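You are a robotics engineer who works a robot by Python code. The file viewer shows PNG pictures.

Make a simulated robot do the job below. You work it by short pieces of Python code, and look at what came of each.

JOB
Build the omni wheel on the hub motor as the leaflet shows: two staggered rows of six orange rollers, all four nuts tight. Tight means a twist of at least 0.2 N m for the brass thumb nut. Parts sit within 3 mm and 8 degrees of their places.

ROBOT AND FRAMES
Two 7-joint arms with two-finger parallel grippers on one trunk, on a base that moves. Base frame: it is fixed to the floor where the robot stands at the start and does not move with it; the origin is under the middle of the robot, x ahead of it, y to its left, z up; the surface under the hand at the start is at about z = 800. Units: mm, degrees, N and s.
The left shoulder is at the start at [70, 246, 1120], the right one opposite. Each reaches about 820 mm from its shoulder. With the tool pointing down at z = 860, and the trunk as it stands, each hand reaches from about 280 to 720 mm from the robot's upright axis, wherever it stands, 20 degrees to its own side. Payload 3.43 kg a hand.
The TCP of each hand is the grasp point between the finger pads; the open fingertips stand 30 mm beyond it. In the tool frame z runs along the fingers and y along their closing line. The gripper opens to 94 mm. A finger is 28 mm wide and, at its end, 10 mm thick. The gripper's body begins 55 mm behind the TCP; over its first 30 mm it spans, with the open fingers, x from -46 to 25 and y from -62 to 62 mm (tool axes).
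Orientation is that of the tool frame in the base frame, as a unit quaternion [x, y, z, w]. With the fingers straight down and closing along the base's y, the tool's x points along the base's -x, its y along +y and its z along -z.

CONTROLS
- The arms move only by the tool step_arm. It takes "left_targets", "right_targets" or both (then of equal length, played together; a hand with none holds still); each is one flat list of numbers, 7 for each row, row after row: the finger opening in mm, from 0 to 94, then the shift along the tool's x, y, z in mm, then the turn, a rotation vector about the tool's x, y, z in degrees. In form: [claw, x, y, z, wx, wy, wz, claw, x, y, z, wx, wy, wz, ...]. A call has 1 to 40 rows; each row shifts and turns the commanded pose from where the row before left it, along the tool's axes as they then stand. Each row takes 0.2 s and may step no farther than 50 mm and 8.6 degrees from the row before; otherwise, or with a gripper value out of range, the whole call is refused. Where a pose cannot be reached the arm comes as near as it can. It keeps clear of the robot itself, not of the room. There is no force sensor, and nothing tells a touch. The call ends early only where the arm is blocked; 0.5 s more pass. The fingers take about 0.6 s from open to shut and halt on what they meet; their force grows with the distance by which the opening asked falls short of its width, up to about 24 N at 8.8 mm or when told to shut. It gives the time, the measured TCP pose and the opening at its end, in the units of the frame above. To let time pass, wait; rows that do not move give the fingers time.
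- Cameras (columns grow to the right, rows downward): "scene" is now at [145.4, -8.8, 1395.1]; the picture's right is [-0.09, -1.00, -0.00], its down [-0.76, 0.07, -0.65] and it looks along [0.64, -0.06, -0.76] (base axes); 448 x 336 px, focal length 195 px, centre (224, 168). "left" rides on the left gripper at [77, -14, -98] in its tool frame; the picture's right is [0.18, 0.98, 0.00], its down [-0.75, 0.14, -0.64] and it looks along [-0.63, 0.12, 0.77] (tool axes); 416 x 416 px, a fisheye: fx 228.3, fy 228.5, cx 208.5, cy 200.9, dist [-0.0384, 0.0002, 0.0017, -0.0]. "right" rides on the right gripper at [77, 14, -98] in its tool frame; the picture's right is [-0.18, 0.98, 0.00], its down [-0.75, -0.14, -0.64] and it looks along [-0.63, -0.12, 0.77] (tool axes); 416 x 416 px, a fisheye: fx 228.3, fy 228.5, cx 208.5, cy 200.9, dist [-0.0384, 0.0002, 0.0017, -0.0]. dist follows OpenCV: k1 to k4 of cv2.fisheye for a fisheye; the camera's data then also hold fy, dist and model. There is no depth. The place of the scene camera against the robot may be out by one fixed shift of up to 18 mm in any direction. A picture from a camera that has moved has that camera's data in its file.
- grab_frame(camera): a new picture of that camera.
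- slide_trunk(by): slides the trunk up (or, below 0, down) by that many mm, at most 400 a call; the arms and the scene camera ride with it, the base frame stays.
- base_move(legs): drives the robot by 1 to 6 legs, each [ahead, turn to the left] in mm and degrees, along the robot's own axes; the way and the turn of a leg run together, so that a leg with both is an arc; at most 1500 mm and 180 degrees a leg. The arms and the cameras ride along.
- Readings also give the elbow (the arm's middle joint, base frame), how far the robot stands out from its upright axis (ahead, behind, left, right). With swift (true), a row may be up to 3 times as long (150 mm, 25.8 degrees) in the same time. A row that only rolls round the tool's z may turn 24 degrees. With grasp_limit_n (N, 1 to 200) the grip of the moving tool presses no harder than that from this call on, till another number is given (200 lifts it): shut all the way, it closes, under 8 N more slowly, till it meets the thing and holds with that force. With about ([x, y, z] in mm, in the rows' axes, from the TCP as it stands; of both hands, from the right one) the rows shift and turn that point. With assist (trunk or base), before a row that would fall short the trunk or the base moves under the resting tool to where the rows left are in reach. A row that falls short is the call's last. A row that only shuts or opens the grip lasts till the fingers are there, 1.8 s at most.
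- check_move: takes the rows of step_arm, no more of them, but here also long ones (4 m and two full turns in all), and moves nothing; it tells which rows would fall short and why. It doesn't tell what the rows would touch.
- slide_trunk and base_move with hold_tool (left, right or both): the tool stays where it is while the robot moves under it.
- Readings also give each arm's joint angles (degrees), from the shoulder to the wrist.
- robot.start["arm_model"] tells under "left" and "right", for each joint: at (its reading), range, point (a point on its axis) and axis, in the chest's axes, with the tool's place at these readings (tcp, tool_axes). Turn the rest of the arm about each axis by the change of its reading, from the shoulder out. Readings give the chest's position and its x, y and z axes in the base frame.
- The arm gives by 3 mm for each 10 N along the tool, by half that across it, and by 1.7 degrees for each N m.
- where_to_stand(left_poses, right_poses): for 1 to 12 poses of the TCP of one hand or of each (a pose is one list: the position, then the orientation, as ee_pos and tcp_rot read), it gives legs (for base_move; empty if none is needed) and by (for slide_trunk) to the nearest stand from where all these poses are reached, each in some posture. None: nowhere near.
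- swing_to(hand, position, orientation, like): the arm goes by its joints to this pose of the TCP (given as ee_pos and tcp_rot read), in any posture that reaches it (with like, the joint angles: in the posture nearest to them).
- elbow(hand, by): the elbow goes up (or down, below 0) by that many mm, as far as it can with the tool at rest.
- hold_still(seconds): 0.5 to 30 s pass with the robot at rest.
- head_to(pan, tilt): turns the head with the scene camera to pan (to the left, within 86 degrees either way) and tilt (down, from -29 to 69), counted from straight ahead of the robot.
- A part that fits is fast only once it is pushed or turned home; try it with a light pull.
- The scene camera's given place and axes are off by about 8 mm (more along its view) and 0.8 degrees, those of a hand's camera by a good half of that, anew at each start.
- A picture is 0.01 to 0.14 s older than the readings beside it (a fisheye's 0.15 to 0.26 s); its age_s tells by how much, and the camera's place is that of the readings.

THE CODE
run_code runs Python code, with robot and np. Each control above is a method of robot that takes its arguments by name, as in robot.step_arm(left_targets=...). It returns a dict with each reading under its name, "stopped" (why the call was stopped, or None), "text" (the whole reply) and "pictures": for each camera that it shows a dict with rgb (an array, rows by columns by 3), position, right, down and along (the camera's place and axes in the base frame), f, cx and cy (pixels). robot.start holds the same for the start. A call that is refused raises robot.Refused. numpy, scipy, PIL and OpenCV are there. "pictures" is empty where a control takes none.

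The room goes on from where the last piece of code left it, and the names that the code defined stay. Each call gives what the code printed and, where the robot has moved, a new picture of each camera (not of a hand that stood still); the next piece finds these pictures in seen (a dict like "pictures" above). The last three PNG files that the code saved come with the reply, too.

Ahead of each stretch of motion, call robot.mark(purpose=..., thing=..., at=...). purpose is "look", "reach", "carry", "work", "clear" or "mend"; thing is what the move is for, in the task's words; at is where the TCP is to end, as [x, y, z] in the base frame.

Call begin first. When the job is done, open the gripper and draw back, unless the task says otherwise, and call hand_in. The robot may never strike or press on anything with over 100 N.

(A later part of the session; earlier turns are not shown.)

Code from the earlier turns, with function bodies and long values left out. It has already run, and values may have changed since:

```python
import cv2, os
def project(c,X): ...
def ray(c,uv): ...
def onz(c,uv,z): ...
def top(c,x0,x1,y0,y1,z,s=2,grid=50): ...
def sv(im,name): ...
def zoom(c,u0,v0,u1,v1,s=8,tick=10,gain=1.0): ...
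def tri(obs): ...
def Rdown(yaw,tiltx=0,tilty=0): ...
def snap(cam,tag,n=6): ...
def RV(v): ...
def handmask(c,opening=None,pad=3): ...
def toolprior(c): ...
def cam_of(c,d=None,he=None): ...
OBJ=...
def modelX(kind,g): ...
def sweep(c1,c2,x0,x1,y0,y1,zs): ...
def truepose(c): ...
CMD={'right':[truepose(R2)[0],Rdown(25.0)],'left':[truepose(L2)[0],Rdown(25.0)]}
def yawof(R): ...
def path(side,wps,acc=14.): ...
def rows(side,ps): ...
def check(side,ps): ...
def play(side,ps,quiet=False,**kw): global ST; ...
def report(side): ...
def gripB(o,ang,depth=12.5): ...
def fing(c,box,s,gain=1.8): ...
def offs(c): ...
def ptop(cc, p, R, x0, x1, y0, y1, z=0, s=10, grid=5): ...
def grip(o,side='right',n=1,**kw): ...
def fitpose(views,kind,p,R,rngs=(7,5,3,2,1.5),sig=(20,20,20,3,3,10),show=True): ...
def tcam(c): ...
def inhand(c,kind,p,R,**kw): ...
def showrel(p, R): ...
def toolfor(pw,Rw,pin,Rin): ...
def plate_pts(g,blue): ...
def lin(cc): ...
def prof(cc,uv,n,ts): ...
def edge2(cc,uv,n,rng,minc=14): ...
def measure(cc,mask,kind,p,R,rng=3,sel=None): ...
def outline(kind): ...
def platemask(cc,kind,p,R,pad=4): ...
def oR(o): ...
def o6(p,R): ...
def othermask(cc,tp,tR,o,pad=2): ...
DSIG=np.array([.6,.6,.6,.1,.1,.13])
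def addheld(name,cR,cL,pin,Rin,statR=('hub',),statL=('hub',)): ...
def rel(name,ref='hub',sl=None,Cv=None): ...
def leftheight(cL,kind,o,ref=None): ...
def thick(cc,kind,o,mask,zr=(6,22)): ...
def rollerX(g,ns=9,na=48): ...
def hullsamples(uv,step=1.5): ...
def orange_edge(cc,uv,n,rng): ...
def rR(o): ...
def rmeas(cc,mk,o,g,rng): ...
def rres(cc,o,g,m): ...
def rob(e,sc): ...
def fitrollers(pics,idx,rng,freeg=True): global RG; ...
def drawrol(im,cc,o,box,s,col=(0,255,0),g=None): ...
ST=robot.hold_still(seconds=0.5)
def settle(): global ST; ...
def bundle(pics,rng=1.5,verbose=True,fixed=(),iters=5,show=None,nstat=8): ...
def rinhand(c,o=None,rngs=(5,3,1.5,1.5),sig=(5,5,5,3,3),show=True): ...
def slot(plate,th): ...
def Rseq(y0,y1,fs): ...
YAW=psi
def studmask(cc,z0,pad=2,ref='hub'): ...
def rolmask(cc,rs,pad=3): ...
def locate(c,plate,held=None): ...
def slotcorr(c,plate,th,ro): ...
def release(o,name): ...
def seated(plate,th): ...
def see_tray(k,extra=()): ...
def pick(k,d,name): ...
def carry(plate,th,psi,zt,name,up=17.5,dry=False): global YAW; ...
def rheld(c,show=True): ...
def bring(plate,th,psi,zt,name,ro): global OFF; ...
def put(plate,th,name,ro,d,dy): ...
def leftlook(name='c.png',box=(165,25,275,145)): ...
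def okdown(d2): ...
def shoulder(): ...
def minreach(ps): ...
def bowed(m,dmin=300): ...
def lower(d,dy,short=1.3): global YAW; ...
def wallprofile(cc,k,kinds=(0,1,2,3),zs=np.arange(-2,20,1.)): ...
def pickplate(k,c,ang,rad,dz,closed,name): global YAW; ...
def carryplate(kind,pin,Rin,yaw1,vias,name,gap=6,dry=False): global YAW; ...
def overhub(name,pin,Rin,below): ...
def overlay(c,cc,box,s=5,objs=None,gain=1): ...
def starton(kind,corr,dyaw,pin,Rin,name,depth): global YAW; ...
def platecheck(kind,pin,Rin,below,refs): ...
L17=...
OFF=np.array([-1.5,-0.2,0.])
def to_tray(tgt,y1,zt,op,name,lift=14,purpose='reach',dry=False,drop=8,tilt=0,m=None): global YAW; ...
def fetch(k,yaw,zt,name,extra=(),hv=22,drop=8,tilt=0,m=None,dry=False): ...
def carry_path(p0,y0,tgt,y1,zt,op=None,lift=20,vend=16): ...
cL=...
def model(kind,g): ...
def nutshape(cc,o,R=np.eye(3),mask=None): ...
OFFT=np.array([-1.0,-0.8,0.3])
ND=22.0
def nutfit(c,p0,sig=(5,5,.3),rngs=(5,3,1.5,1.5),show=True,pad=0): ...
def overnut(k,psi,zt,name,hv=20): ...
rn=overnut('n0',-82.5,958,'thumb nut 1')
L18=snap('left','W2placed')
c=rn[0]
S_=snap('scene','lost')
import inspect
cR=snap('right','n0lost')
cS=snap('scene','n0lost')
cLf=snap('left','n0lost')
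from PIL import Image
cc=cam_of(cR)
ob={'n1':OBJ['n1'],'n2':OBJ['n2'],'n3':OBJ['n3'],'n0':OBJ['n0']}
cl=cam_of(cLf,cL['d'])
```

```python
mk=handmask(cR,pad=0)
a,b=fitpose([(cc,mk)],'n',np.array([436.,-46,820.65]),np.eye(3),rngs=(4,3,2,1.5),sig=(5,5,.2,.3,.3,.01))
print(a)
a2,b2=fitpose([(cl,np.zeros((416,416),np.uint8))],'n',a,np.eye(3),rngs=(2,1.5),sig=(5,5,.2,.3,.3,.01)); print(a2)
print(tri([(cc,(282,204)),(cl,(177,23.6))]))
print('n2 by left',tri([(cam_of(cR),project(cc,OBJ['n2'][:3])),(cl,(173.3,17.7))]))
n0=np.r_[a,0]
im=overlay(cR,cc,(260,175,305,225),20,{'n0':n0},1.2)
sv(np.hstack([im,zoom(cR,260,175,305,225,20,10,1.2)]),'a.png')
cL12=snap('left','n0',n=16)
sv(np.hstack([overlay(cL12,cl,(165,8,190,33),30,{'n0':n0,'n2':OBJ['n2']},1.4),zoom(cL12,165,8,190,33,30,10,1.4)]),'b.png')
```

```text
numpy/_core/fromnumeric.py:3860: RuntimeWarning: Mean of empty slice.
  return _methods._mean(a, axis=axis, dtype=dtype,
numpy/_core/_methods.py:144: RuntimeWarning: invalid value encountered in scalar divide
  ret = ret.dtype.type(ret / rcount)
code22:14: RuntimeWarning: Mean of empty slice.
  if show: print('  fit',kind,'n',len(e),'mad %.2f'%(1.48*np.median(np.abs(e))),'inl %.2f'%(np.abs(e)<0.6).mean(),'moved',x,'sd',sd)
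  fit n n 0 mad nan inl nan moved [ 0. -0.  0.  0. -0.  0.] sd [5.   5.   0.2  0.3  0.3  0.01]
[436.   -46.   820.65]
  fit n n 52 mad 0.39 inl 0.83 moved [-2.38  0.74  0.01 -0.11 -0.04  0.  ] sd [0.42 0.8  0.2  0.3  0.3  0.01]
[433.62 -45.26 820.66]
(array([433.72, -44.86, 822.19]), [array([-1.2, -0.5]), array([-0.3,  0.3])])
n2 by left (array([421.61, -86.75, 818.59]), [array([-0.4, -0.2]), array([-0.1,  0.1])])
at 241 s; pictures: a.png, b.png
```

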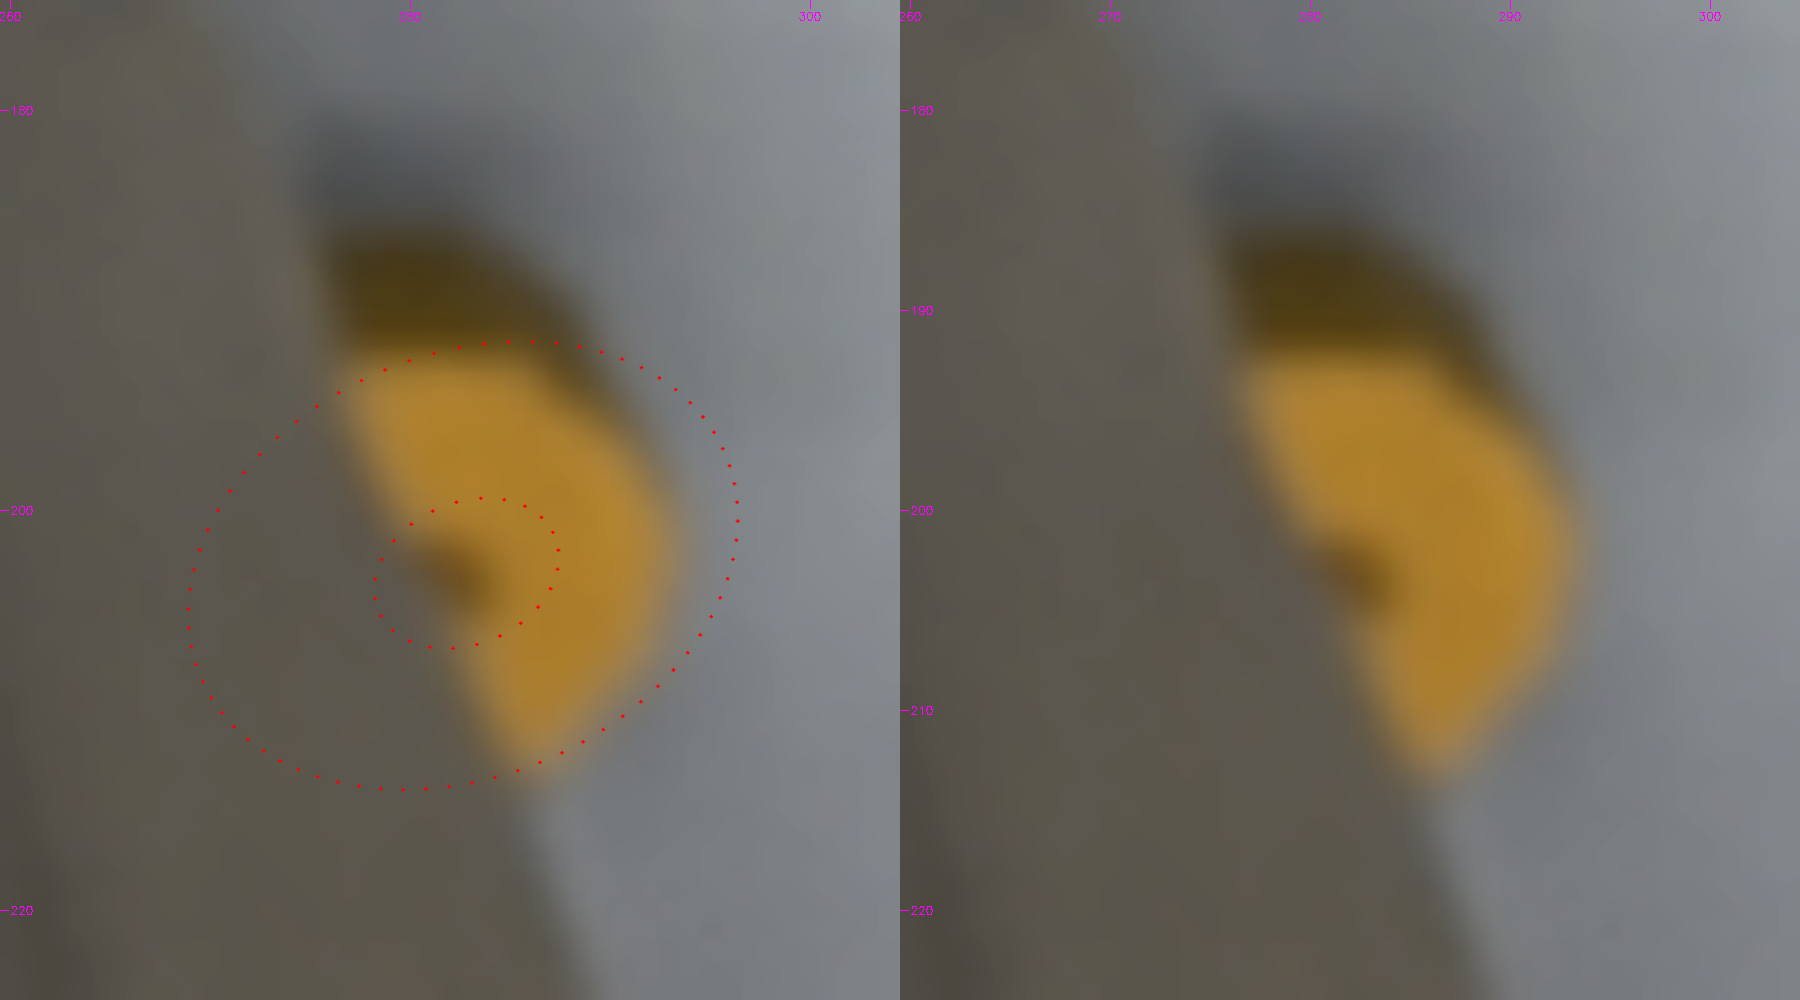

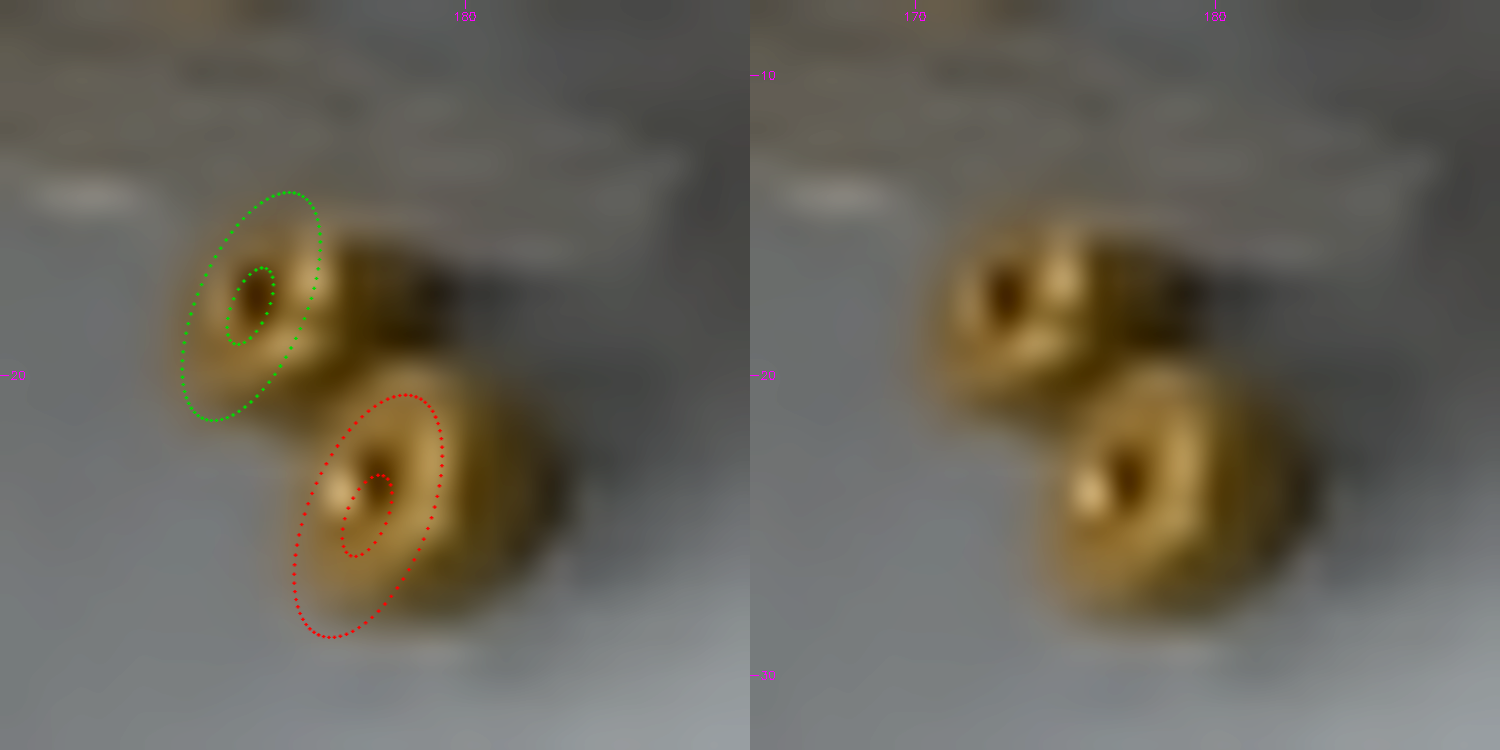

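```python
OBJ['n0']=np.array([433.0,-45.7,820.65,0.]); print(OFFT,ND,OFF)
tgt=OBJ['n0'][:3]+[0,0,ND+20]-np.array([-1.5,-1.5,-0.4])
p0=CMD['right'][0].copy()
ps=path('right',[((p0+tgt)/2+[0,0,14],None,None,22,40),(tgt,None,None,18)])
print(check('right',ps),[np.round(q[0]).tolist() for q in ps])
robot.mark(purpose='reach',thing='brass thumb nut',at=np.round(tgt,1).tolist()); play('right',ps); settle(); report('right')
c=snap('right','overn0b'); tp,tR=toolprior(c)
a,ph=nutfit(c,tR.T@(OBJ['n0'][:3]-tp),sig=(3,3,1.0),rngs=(4,2,1.5)); print('prior true-cmd',tp-CMD['right'][0])
sv(overlay(c,tcam(c),(120,90,300,260),6,{'n':(a,np.diag([1.,-1,-1]))}),'a.png')
```

```text
[-1.  -0.8  0.3] 22.0 [-1.5 -0.2  0. ]
(5, 'every row is in reach') [[387.0, -11.0, 866.0], [402.0, -21.0, 872.0], [416.0, -31.0, 872.0], [428.0, -40.0, 866.0], [434.0, -44.0, 863.0]]
right t 242.0 cmd [434.5  -44.2  863.05] read-cmd [-2.1  -0.8  -0.05] [ 0.15  0.17 -0.21] open 35.5 q [121.7, 23.1, 14.7, 121.8, 84.0, 28.1, -2.7] chest z 1240.4
right t 242.5 cmd [434.5  -44.2  863.05] read-cmd [-1.7  -1.2  -0.45] [ 0.15  0.17 -0.21] open 35.5 q [121.7, 23.1, 14.6, 121.8, 83.8, 28.1, -2.6] chest z 1240.3
  fit n n 90 mad 0.29 inl 0.82 moved [-1.23  0.53 -0.78  0.02 -0.04  0.  ] sd [0.34 0.08 0.55 0.29 0.29 0.01]
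  nut in tool axes [-1.33  0.21 41.11] corner phase 6.5 amp 0.14 n 120
prior true-cmd [-1.06 -1.48 -0.51]
at 243 s; pictures: scene, right, a.png
```

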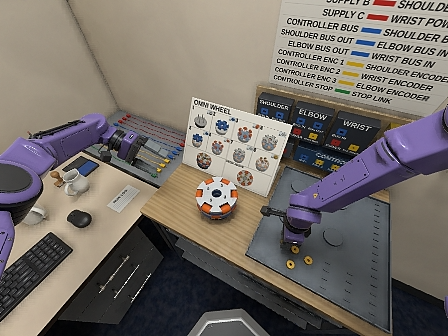

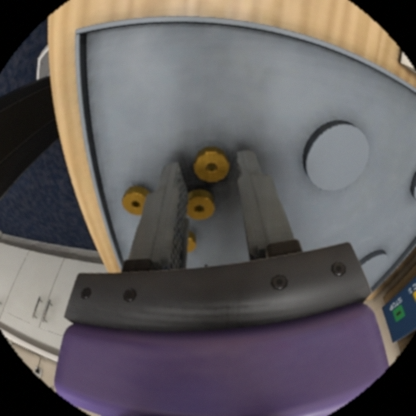

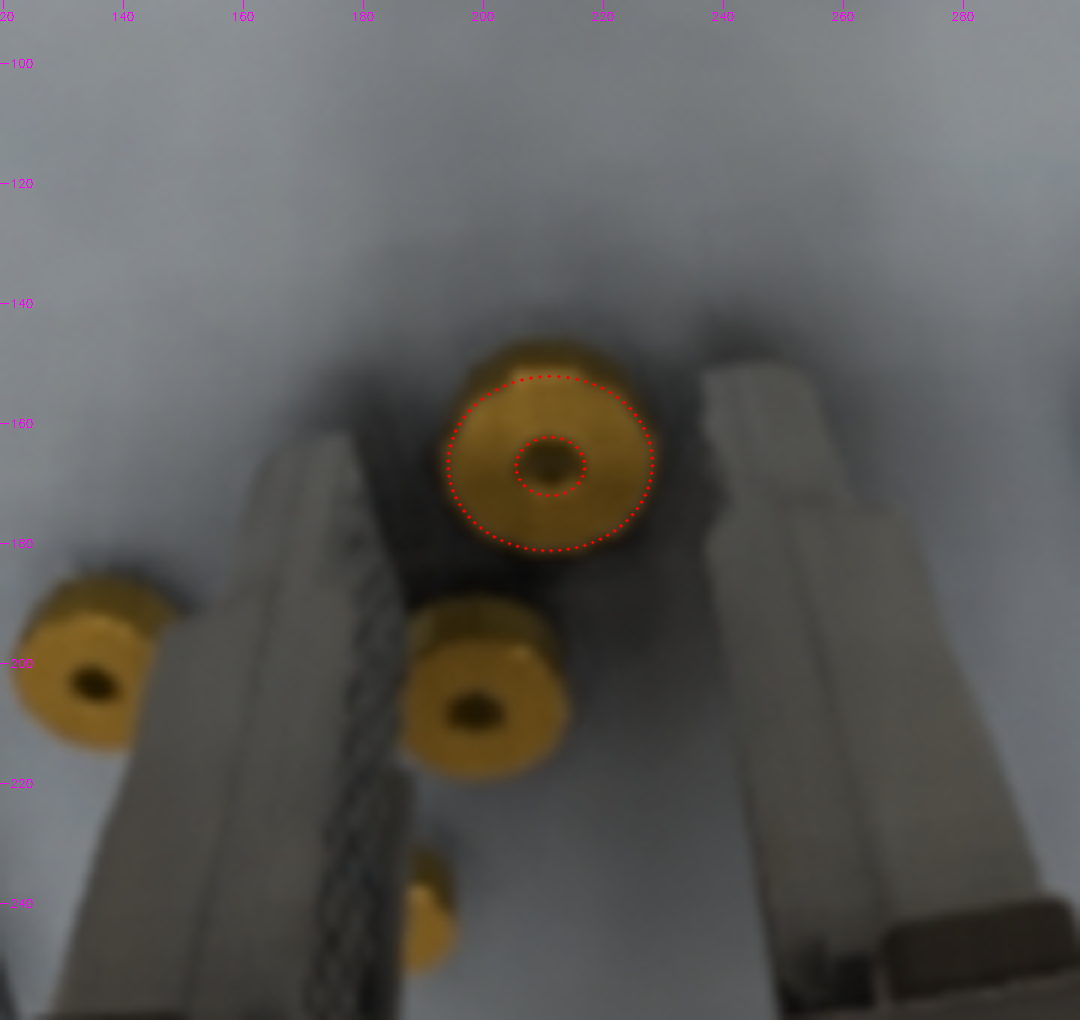

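```python
p0,R0=CMD['right']; 
tgt=p0+R0.apply([-1.5,0.2,41.6-ND]); psi=YAW-8.5
ps=path('right',[(p0+R0.apply([-1.5,0.2,9]),Rdown(psi),None,10,3),(tgt,None,None,7)])
print(len(ps))
robot.mark(purpose='reach',thing='brass thumb nut',at=np.round(tgt,1).tolist()); play('right',ps,quiet=True); YAW=psi
grip(10); settle(); report('right')
c=snap('right','n0grip'); 
a,ph=nutfit(c,[0,0,22],sig=(3,1,1.0),rngs=(4,2,1.5),pad=0)
sv(overlay(c,tcam(c),(140,120,290,240),7,{'n':(a,np.diag([1.,-1,-1]))},1.3),'a.png')
```

```text
7
right t 244.9 cmd [434.89 -45.66 843.45] read-cmd [-2.19 -0.24  0.05] [ 0.16  0.16 -0.13] open 23.4 q [117.6, 23.0, 15.1, 119.3, 80.1, 27.6, 8.8] chest z 1240.4
right t 245.4 cmd [434.89 -45.66 843.45] read-cmd [-2.19 -0.24  0.05] [ 0.08  0.24 -0.13] open 23.4 q [117.6, 23.0, 15.1, 119.3, 80.1, 27.6, 8.8] chest z 1240.3
  fit n n 60 mad 0.46 inl 0.68 moved [ 0.39  0.22 -0.84 -0.04 -0.13 -0.  ] sd [0.43 0.15 0.62 0.29 0.29 0.01]
  nut in tool axes [ 0.39  0.22 21.16] corner phase 9.5 amp 0.08 n 62
at 245 s; pictures: scene, right, a.png
```

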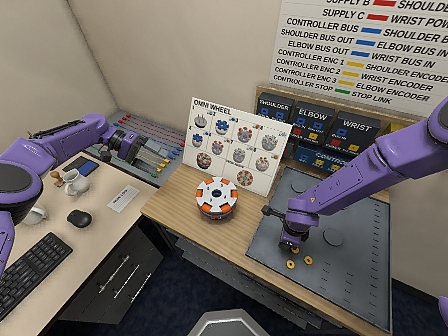

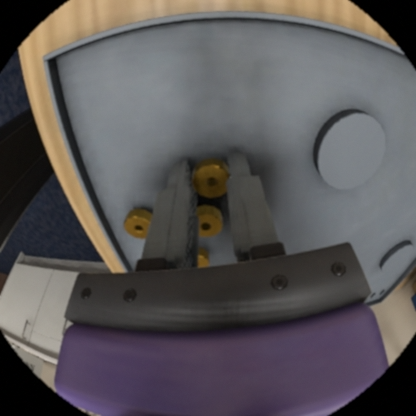

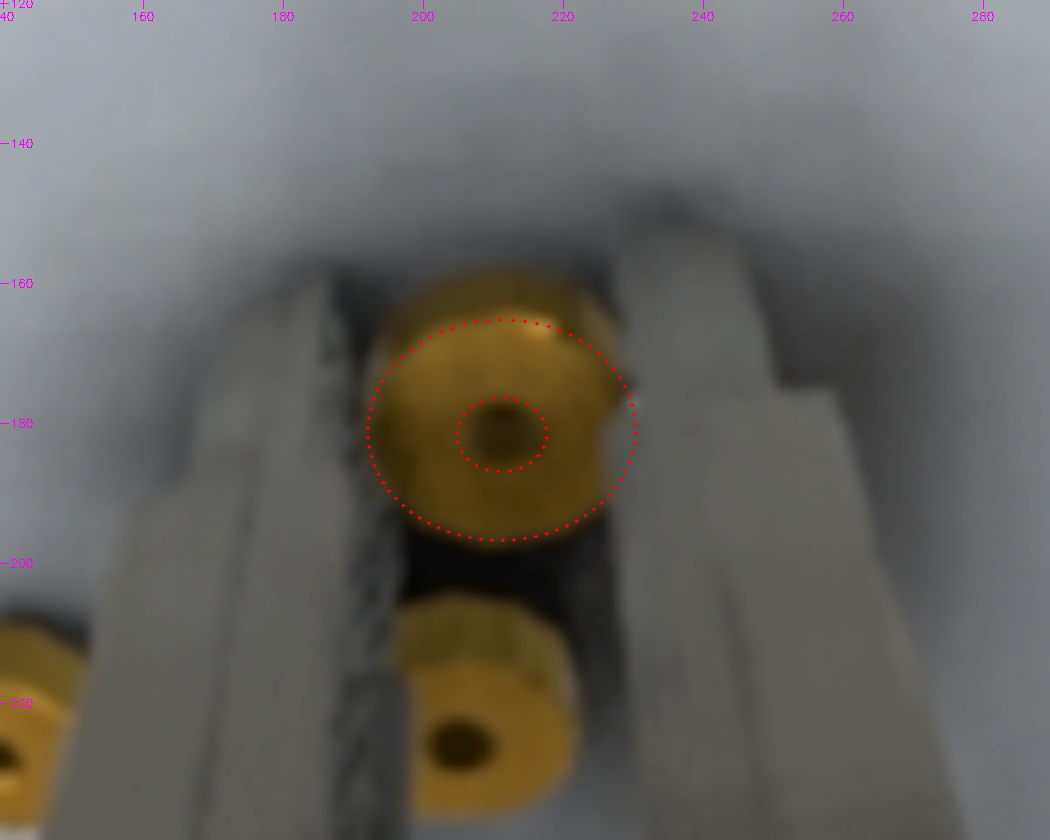

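```python
HUBC=np.array([492.55,220.78]); STUD={k:np.r_[HUBC+36*np.array([np.cos(np.radians(79.14+90*k)),np.sin(np.radians(79.14+90*k))]),909.8] for k in range(4)}
print(STUD)
def nut_carry(k,psi,hv=6,dry=False,off=np.array([-1.4,-0.5,0.]),nt=np.array([0.2,0.2,21.6])):
    global YAW
    p0=CMD['right'][0].copy(); R1=Rdown(psi)
    tgt=STUD[k]+[0,0,14+hv]-R1.apply(nt)-off
    d=(tgt-p0)*[1,1,0]; L=np.linalg.norm(d); u=d/L
    m1=p0*[1,1,0]+u*max(20,0.25*L)+[0,0,955]; m2=tgt*[1,1,0]-u*12+[0,0,tgt[2]+24]
    wps=[(p0+[0,0,26],None,None,16,12),(m1,Rdown(YAW+(psi-YAW)*0.35),None,42,50),(m2,R1,None,42,20),(tgt+[0,0,7],None,None,16,4),(tgt,None,None,7)]
    ps=path('right',wps); ck=check('right',ps)
    if dry or ck[1]!='every row is in reach': print(ck,[np.round(q[0]).tolist() for q in ps],minreach(ps)); return False
    robot.mark(purpose='carry',thing='brass thumb nut',at=np.round(tgt,1).tolist()); play('right',ps,quiet=True); YAW=psi; settle(); report('right'); return True
nut_carry(2,-61,dry=True)
```

```text
{0: array([499.33, 256.14, 909.8 ]), 1: array([457.19, 227.56, 909.8 ]), 2: array([485.77, 185.42, 909.8 ]), 3: array([527.91, 214.  , 909.8 ])}
(12, 'every row is in reach') [[435.0, -46.0, 853.0], [435.0, -44.0, 869.0], [438.0, -33.0, 889.0], [443.0, -12.0, 919.0], [449.0, 18.0, 947.0], [458.0, 57.0, 961.0], [467.0, 98.0, 966.0], [476.0, 137.0, 971.0], [482.0, 164.0, 973.0], [486.0, 179.0, 968.0], [487.0, 185.0, 958.0], [487.0, 186.0, 951.0]] [365. 357. 355. 356. 369. 395. 427. 460. 484. 498. 505. 507.]
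at 245 s; pictures: scene
```

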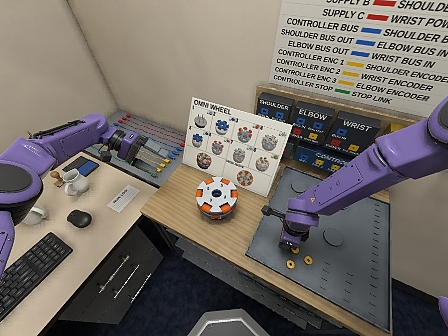

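```python
nut_carry(2,-61)
c=snap('right','n0hov'); L=snap('left','n0hov')
a,ph=nutfit(c,[0.3,0.2,21.6],sig=(3,1,1.0),rngs=(3,2,1.5),pad=0)
sv(overlay(c,tcam(c),(120,90,300,240),6,{'n':(a,np.diag([1.,-1,-1]))},1.0),'a.png')
sv(zoom(L,140,20,240,120,10,10,1.1),'b.png')
```

```text
right t 248.8 cmd [487.09 185.65 951.4 ] read-cmd [-0.49 -0.55 -0.4 ] [-0.3   0.17 -0.18] open 23.4 q [112.7, 5.1, 42.6, 83.5, 108.5, 61.8, -54.5] chest z 1238.0
  fit n n 60 mad 0.40 inl 0.75 moved [-0.72  0.26  0.04  0.08 -0.01  0.  ] sd [0.48 0.13 0.69 0.3  0.29 0.01]
  nut in tool axes [-0.42  0.46 21.64] corner phase -11.6 amp 0.11 n 57
at 249 s; pictures: scene, right, a.png, b.png
```

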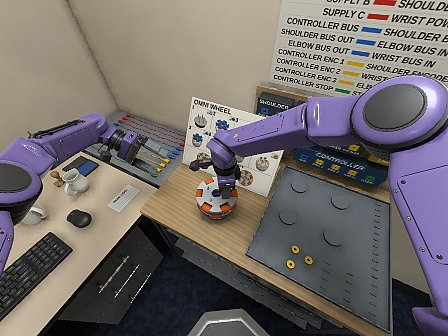

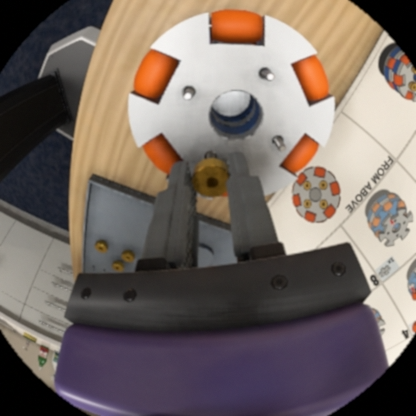

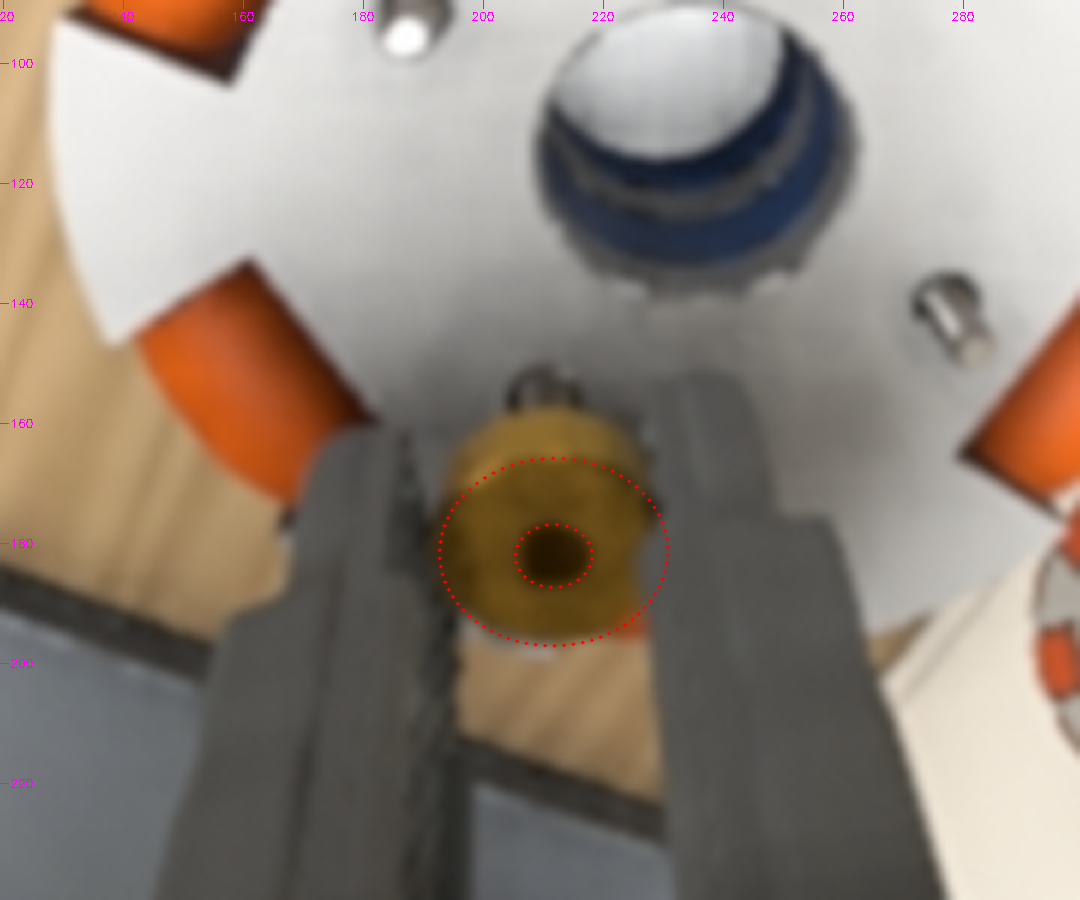

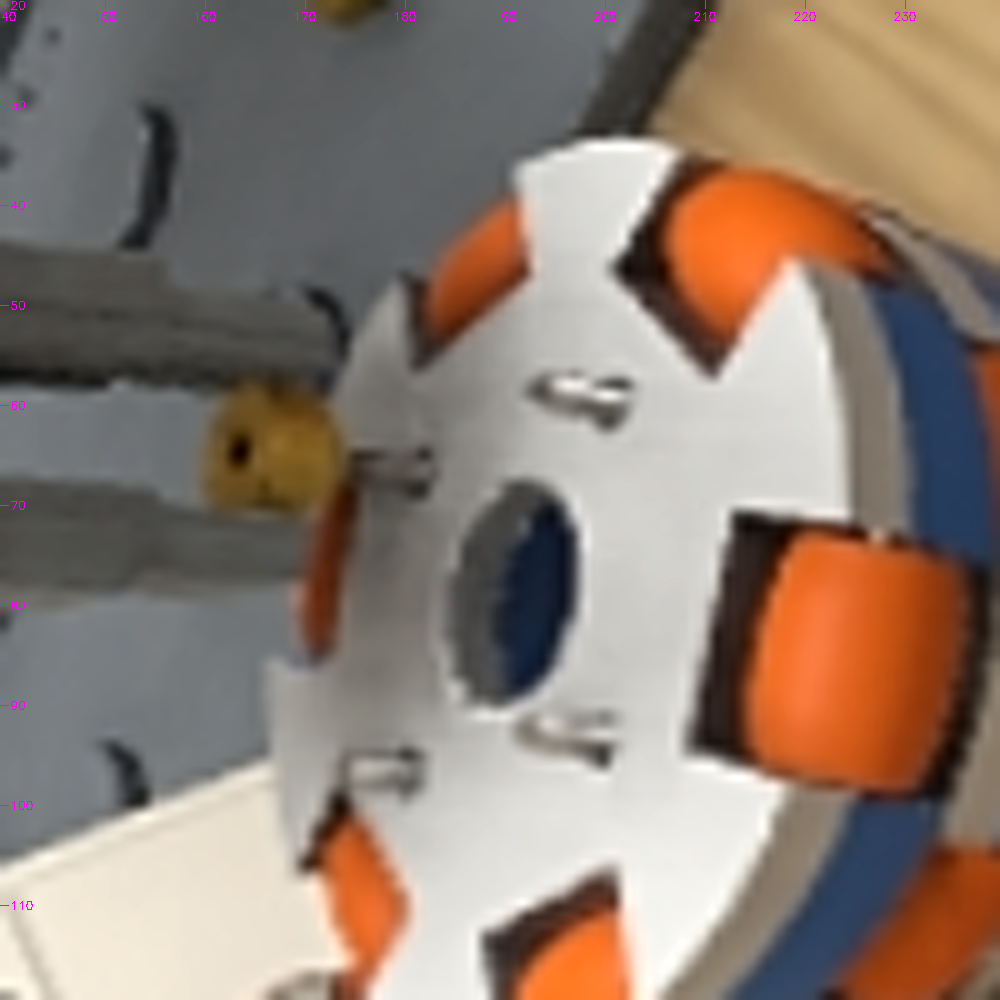

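```python
def nutmask(cc,o,R=np.eye(3),pad=3,h=14):
    A=np.radians(np.arange(0,360,20)); X=np.array([[12.3*np.cos(t),12.3*np.sin(t),z] for t in A for z in (0,-h)])@R.T+o[:3]
    m=np.zeros((416,416),np.uint8); cv2.fillConvexPoly(m,cv2.convexHull(np.round(project(cc,X)).astype(np.int32)),1)
    return cv2.dilate(m,np.ones((2*pad+1,2*pad+1),np.uint8))
RN=np.diag([1.,-1,-1]); NUTS={}
def locn(c,held=None,verbose=True):
    cc=cam_of(c); o=OBJ['Wh2']
    c['xmask']=studmask(cc,o[2])
    for q in NUTS.values(): c['xmask']|=nutmask(cc,q)
    if held is not None: c['xmask']|=nutmask(tcam(c),held,RN)
    c['dsig']=DSIG*[4,4,4,1,1,2]
    for rng in (4,2,1.5): bundle([(c,['Wh2'])],rng,verbose and rng==1.5,fixed=('he','o','g'),iters=3)
    return truepose(c)
def drawcirc(im,cc,box,s,o,r,col,R=np.eye(3),n=40):
    A=np.linspace(0,2*np.pi,n,endpoint=False); X=np.stack([r*np.cos(A),r*np.sin(A),0*A],1)@R.T+o[:3]
    for u in (project(cc,X)-box[:2]+.5)*s:
        if np.abs(u).max()<5000: cv2.circle(im,tuple(np.round(u*16).astype(int)),18,col,-1,cv2.LINE_AA,4)
def studview(c,cc,box,s,nut=None,gain=1.0):
    im=overlay(c,cc,box,s,{'W':OBJ['Wh2']},gain)
    for k in range(4): drawcirc(im,cc,box,s,STUD[k],2,(0,255,0),n=14); drawcirc(im,cc,box,s,np.r_[STUD[k][:2],897],3,(0,255,255),n=14)
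    if nut is not None:
        drawcirc(im,cc,box,s,nut,11.8,(255,0,255)); drawcirc(im,cc,box,s,nut,3.3,(255,0,255),n=14); drawcirc(im,cc,box,s,nut-[0,0,10],11.8,(0,0,255)); drawcirc(im,cc,box,s,nut-[0,0,14],8,(255,255,255))
    return im
tp,tR=locn(c,a); print(offs(c)); nw=tp+tR@a; print('nut top',nw,'nut bottom - stud',nw+tR@[0,0,14]-STUD[2])
sv(studview(c,cam_of(c),(170,60,300,210),8,nw),'a.png')
cl=cam_of(L,cL['d']); sv(studview(L,cl,(150,45,210,105),18,nw,1.1),'b.png')
```

```text
right n0hov [-0.88 -0.62  0.31 -0.    0.   -0.05] +- [0.13 0.12 0.17 0.1  0.09 0.07]
[('rn0hov', 'Wh2', 177, 0.15)]
(array([-0.98, -0.68, -0.29]), array([-0.29,  0.15, -0.26]))
nut top [486.65 184.72 929.47] nut bottom - stud [ 0.85 -0.77  5.67]
at 249 s; pictures: a.png, b.png
```

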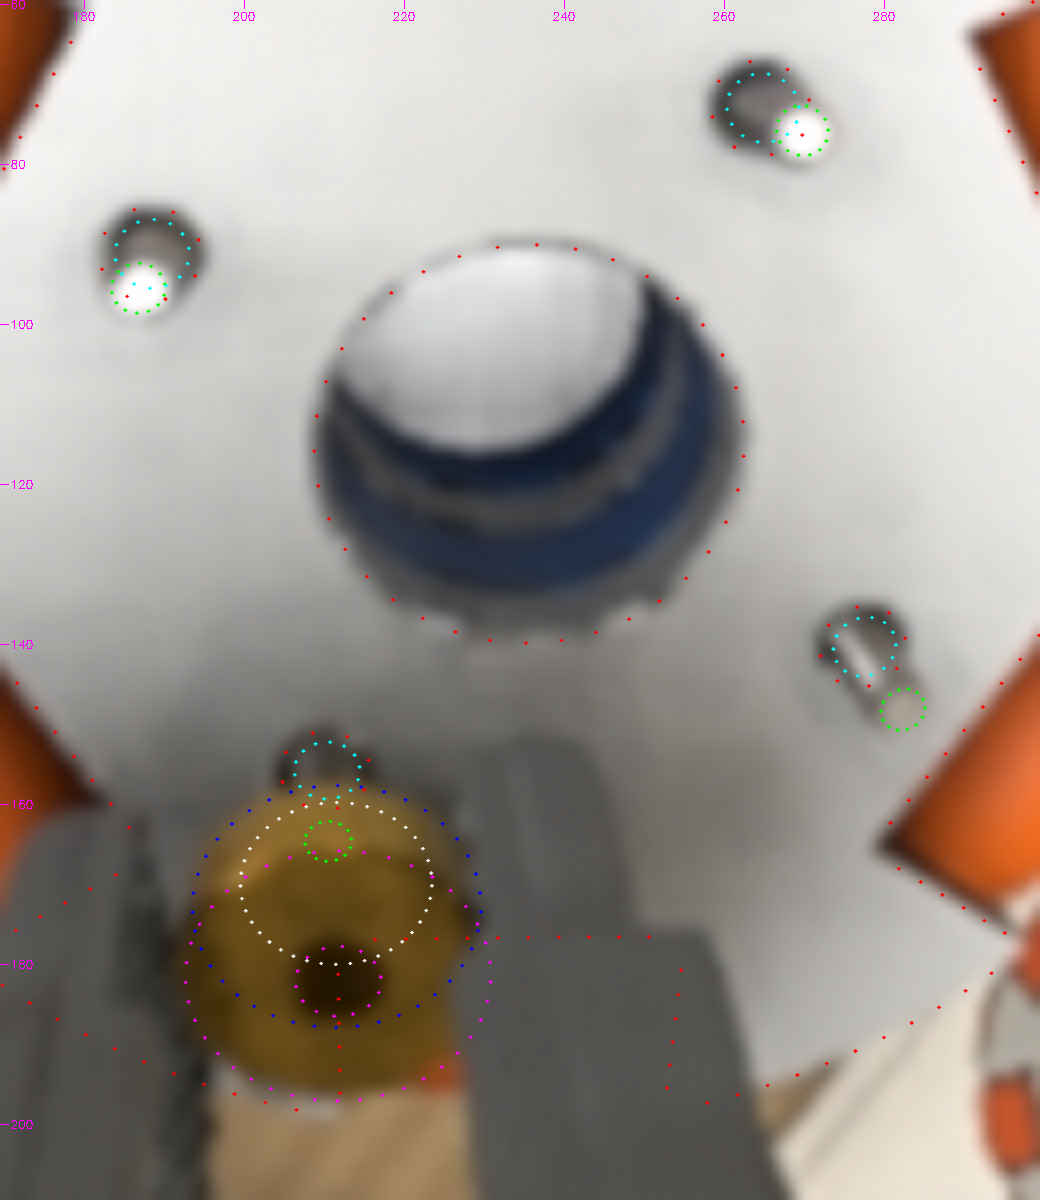

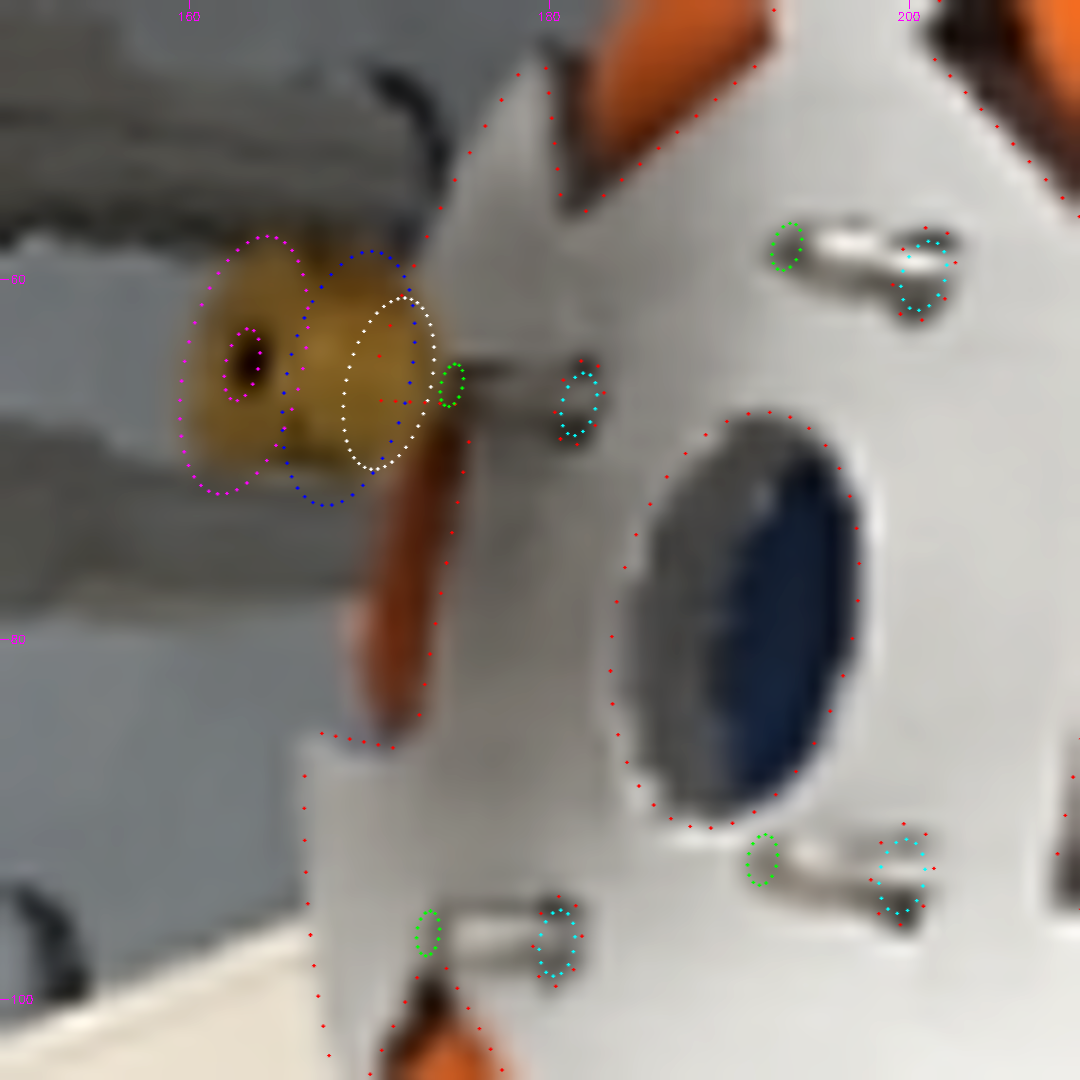

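```python
p0=CMD['right'][0].copy(); tgt=p0+[-0.82,0.9,-7.3]
ps=path('right',[(p0+[-0.82,0.9,-2],None,None,3),(tgt,None,None,2.5)]); print(len(ps))
robot.mark(purpose='carry',thing='brass thumb nut',at=np.round(tgt,1).tolist()); play('right',ps,quiet=True); settle(); report('right')
NL=[]
def nutlook(k,tag,a0=(-0.5,0.35,22.3),held=True,pics=True):
    c=snap('right',tag); L=snap('left',tag)
    a,ph=nutfit(c,list(a0),sig=(1,1,3.0),rngs=(4,2,1.5),pad=0)
    tp,tR=locn(c,a,verbose=False); o,r=offs(c); nw=tp+tR@a
    # nut on the stud's axis: its height from the ray of the right camera
    cc=cam_of(c); uv=project(cc,nw); d=ray(cc,uv); t=((STUD[k][:2]-cc['position'][:2])@d[:2])/(d[:2]@d[:2]); na=cc['position']+d*t
    print(tag,'yaw %.0f'%YAW,'true-cmd',o,r,'tcp-stud',tp-STUD[k],'| nut top',nw-np.r_[STUD[k][:2],0],'if on axis',na-np.r_[STUD[k][:2],0],'in tool',tR.T@(na-tp))
    if pics:
        sv(studview(c,cc,(160,110,270,220),9,na),'a.png')
        cl=cam_of(L,cL['d']); u=project(cl,STUD[k]).astype(int); box=(u[0]-25,u[1]-18,u[0]+20,u[1]+18)
        sv(np.vstack([studview(L,cl,box,18,na,1.15),zoom(L,*box,18,10,1.15)]),'b.png')
    NL.append(dict(tag=tag,c=c,L=L,a=a,ph=ph,tp=tp,tR=tR,na=na,yaw=YAW,cmd=CMD['right'][0].copy())); return NL[-1]
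r=nutlook(2,'n0on')
```

```text
3
right t 250.4 cmd [486.27 186.55 944.1 ] read-cmd [-1.57 -0.55  0.3 ] [-0.3   0.17 -0.18] open 23.4 q [111.8, 4.7, 42.5, 83.0, 108.2, 61.2, -54.0] chest z 1238.0
  fit n n 60 mad 0.44 inl 0.83 moved [ 0.11  0.09 -0.84  0.11 -0.05  0.  ] sd [0.53 0.13 0.75 0.3  0.29 0.01]
  nut in tool axes [-0.39  0.44 21.46] corner phase 11.6 amp 0.13 n 59
n0on yaw -61 true-cmd [-1.03 -0.62 -0.19] [-0.27  0.15 -0.27] tcp-stud [-0.53  0.5  34.11] | nut top [ -0.02   0.28 922.45] if on axis [  0.07   0.02 922.07] in tool [-0.65  0.4  21.84]
at 250 s; pictures: scene, right, a.png, b.png
```

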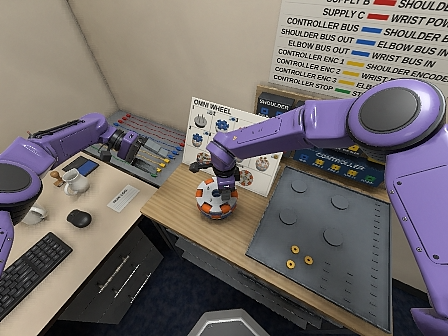

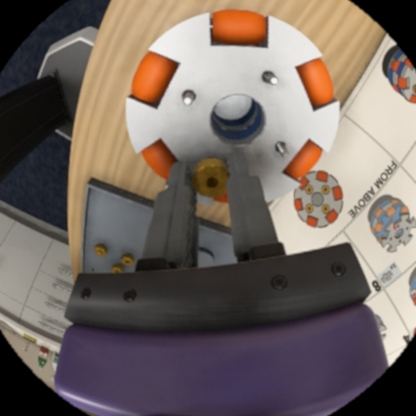

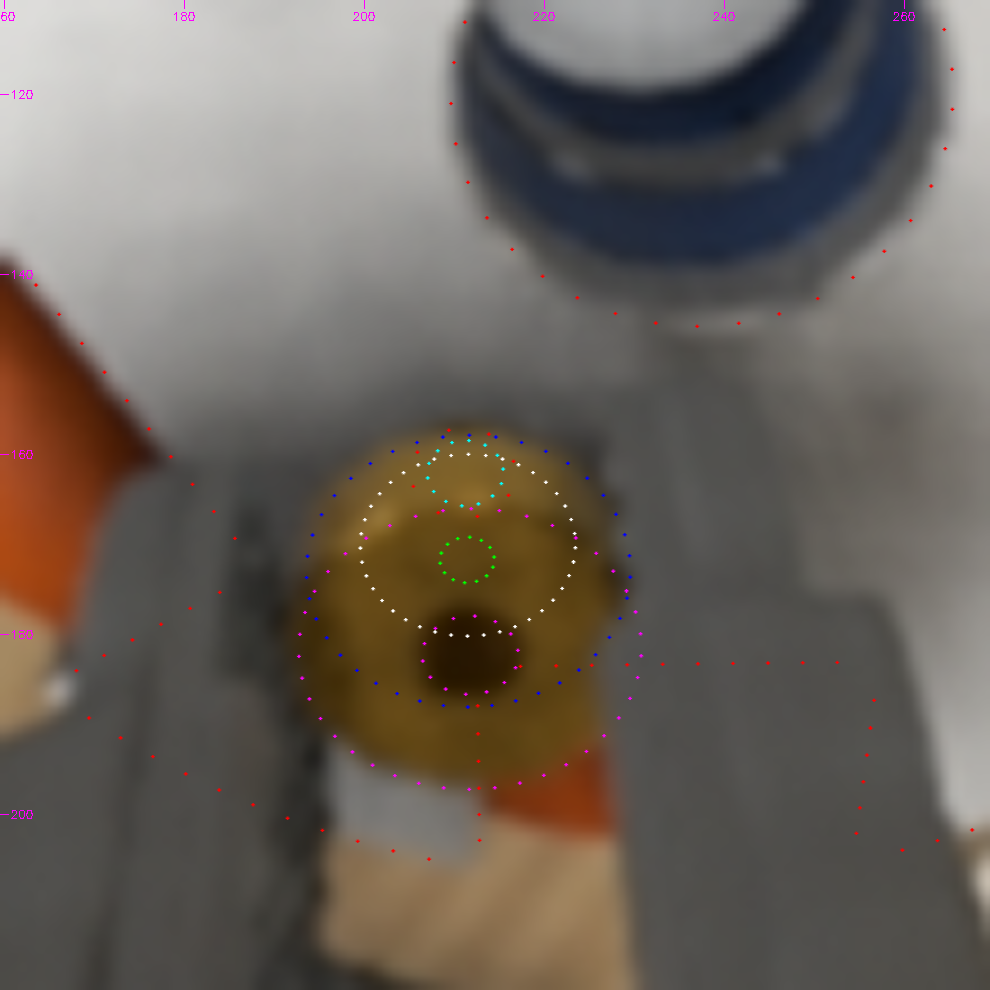

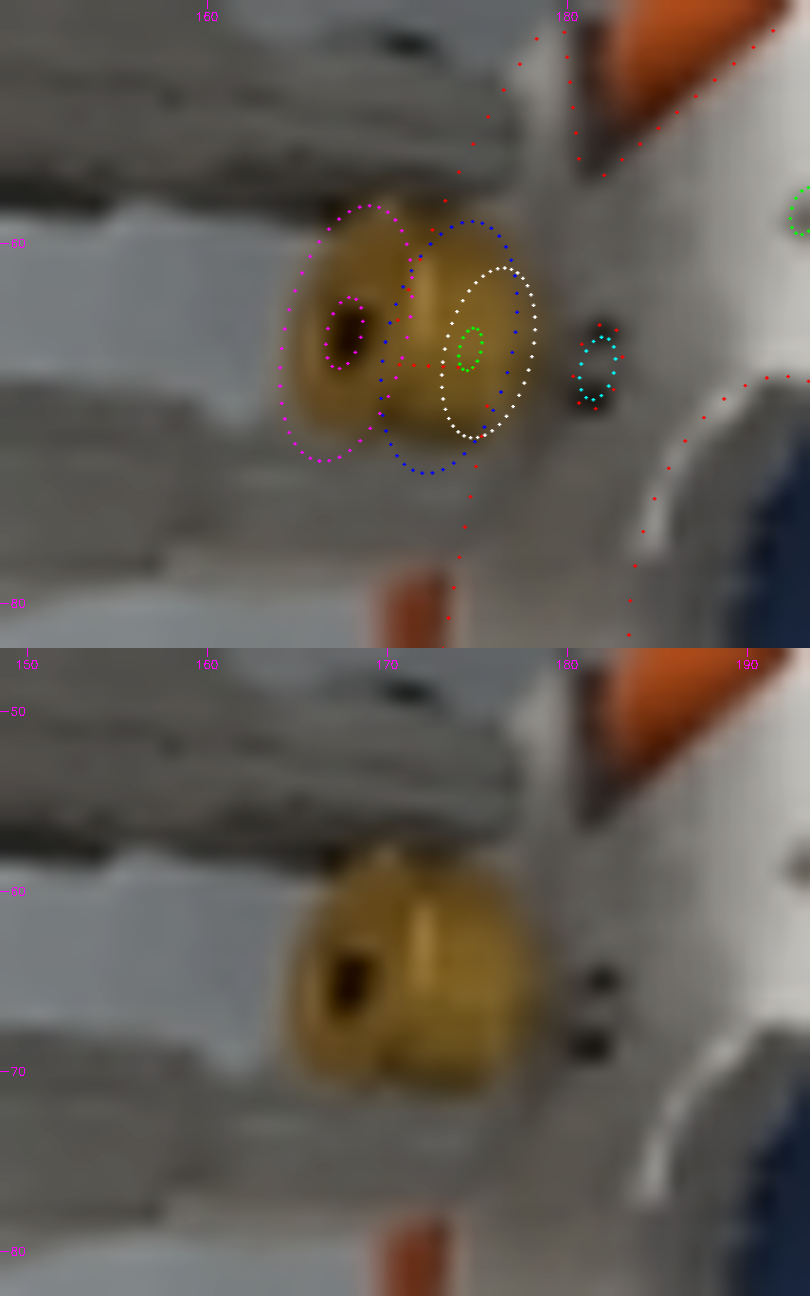

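```python
p0=CMD['right'][0].copy(); tgt=p0+[0,0,-4]
ps=path('right',[(tgt,None,None,2.5)])
robot.mark(purpose='carry',thing='brass thumb nut',at=np.round(tgt,1).tolist()); play('right',ps,quiet=True); settle(); report('right')
r=nutlook(2,'n0on2')
```

```text
right t 251.9 cmd [486.27 186.55 940.1 ] read-cmd [ 0.93 -0.85 -0.4 ] [-0.3   0.17 -0.18] open 23.4 q [111.3, 4.6, 42.3, 82.8, 108.1, 60.9, -53.9] chest z 1238.0
  fit n n 61 mad 0.37 inl 0.72 moved [-0.28 -0.01 -0.41  0.09 -0.03 -0.  ] sd [0.51 0.14 0.74 0.3  0.29 0.01]
  nut in tool axes [-0.78  0.34 21.89] corner phase 13.1 amp 0.11 n 60
n0on2 yaw -61 true-cmd [-0.86 -0.87 -0.06] [-0.22  0.16 -0.27] tcp-stud [-0.36  0.25 30.24] | nut top [  0.25  -0.36 918.14] if on axis [  0.11   0.04 918.74] in tool [-0.37  0.41 21.29]
at 252 s; pictures: scene, right, a.png, b.png
```

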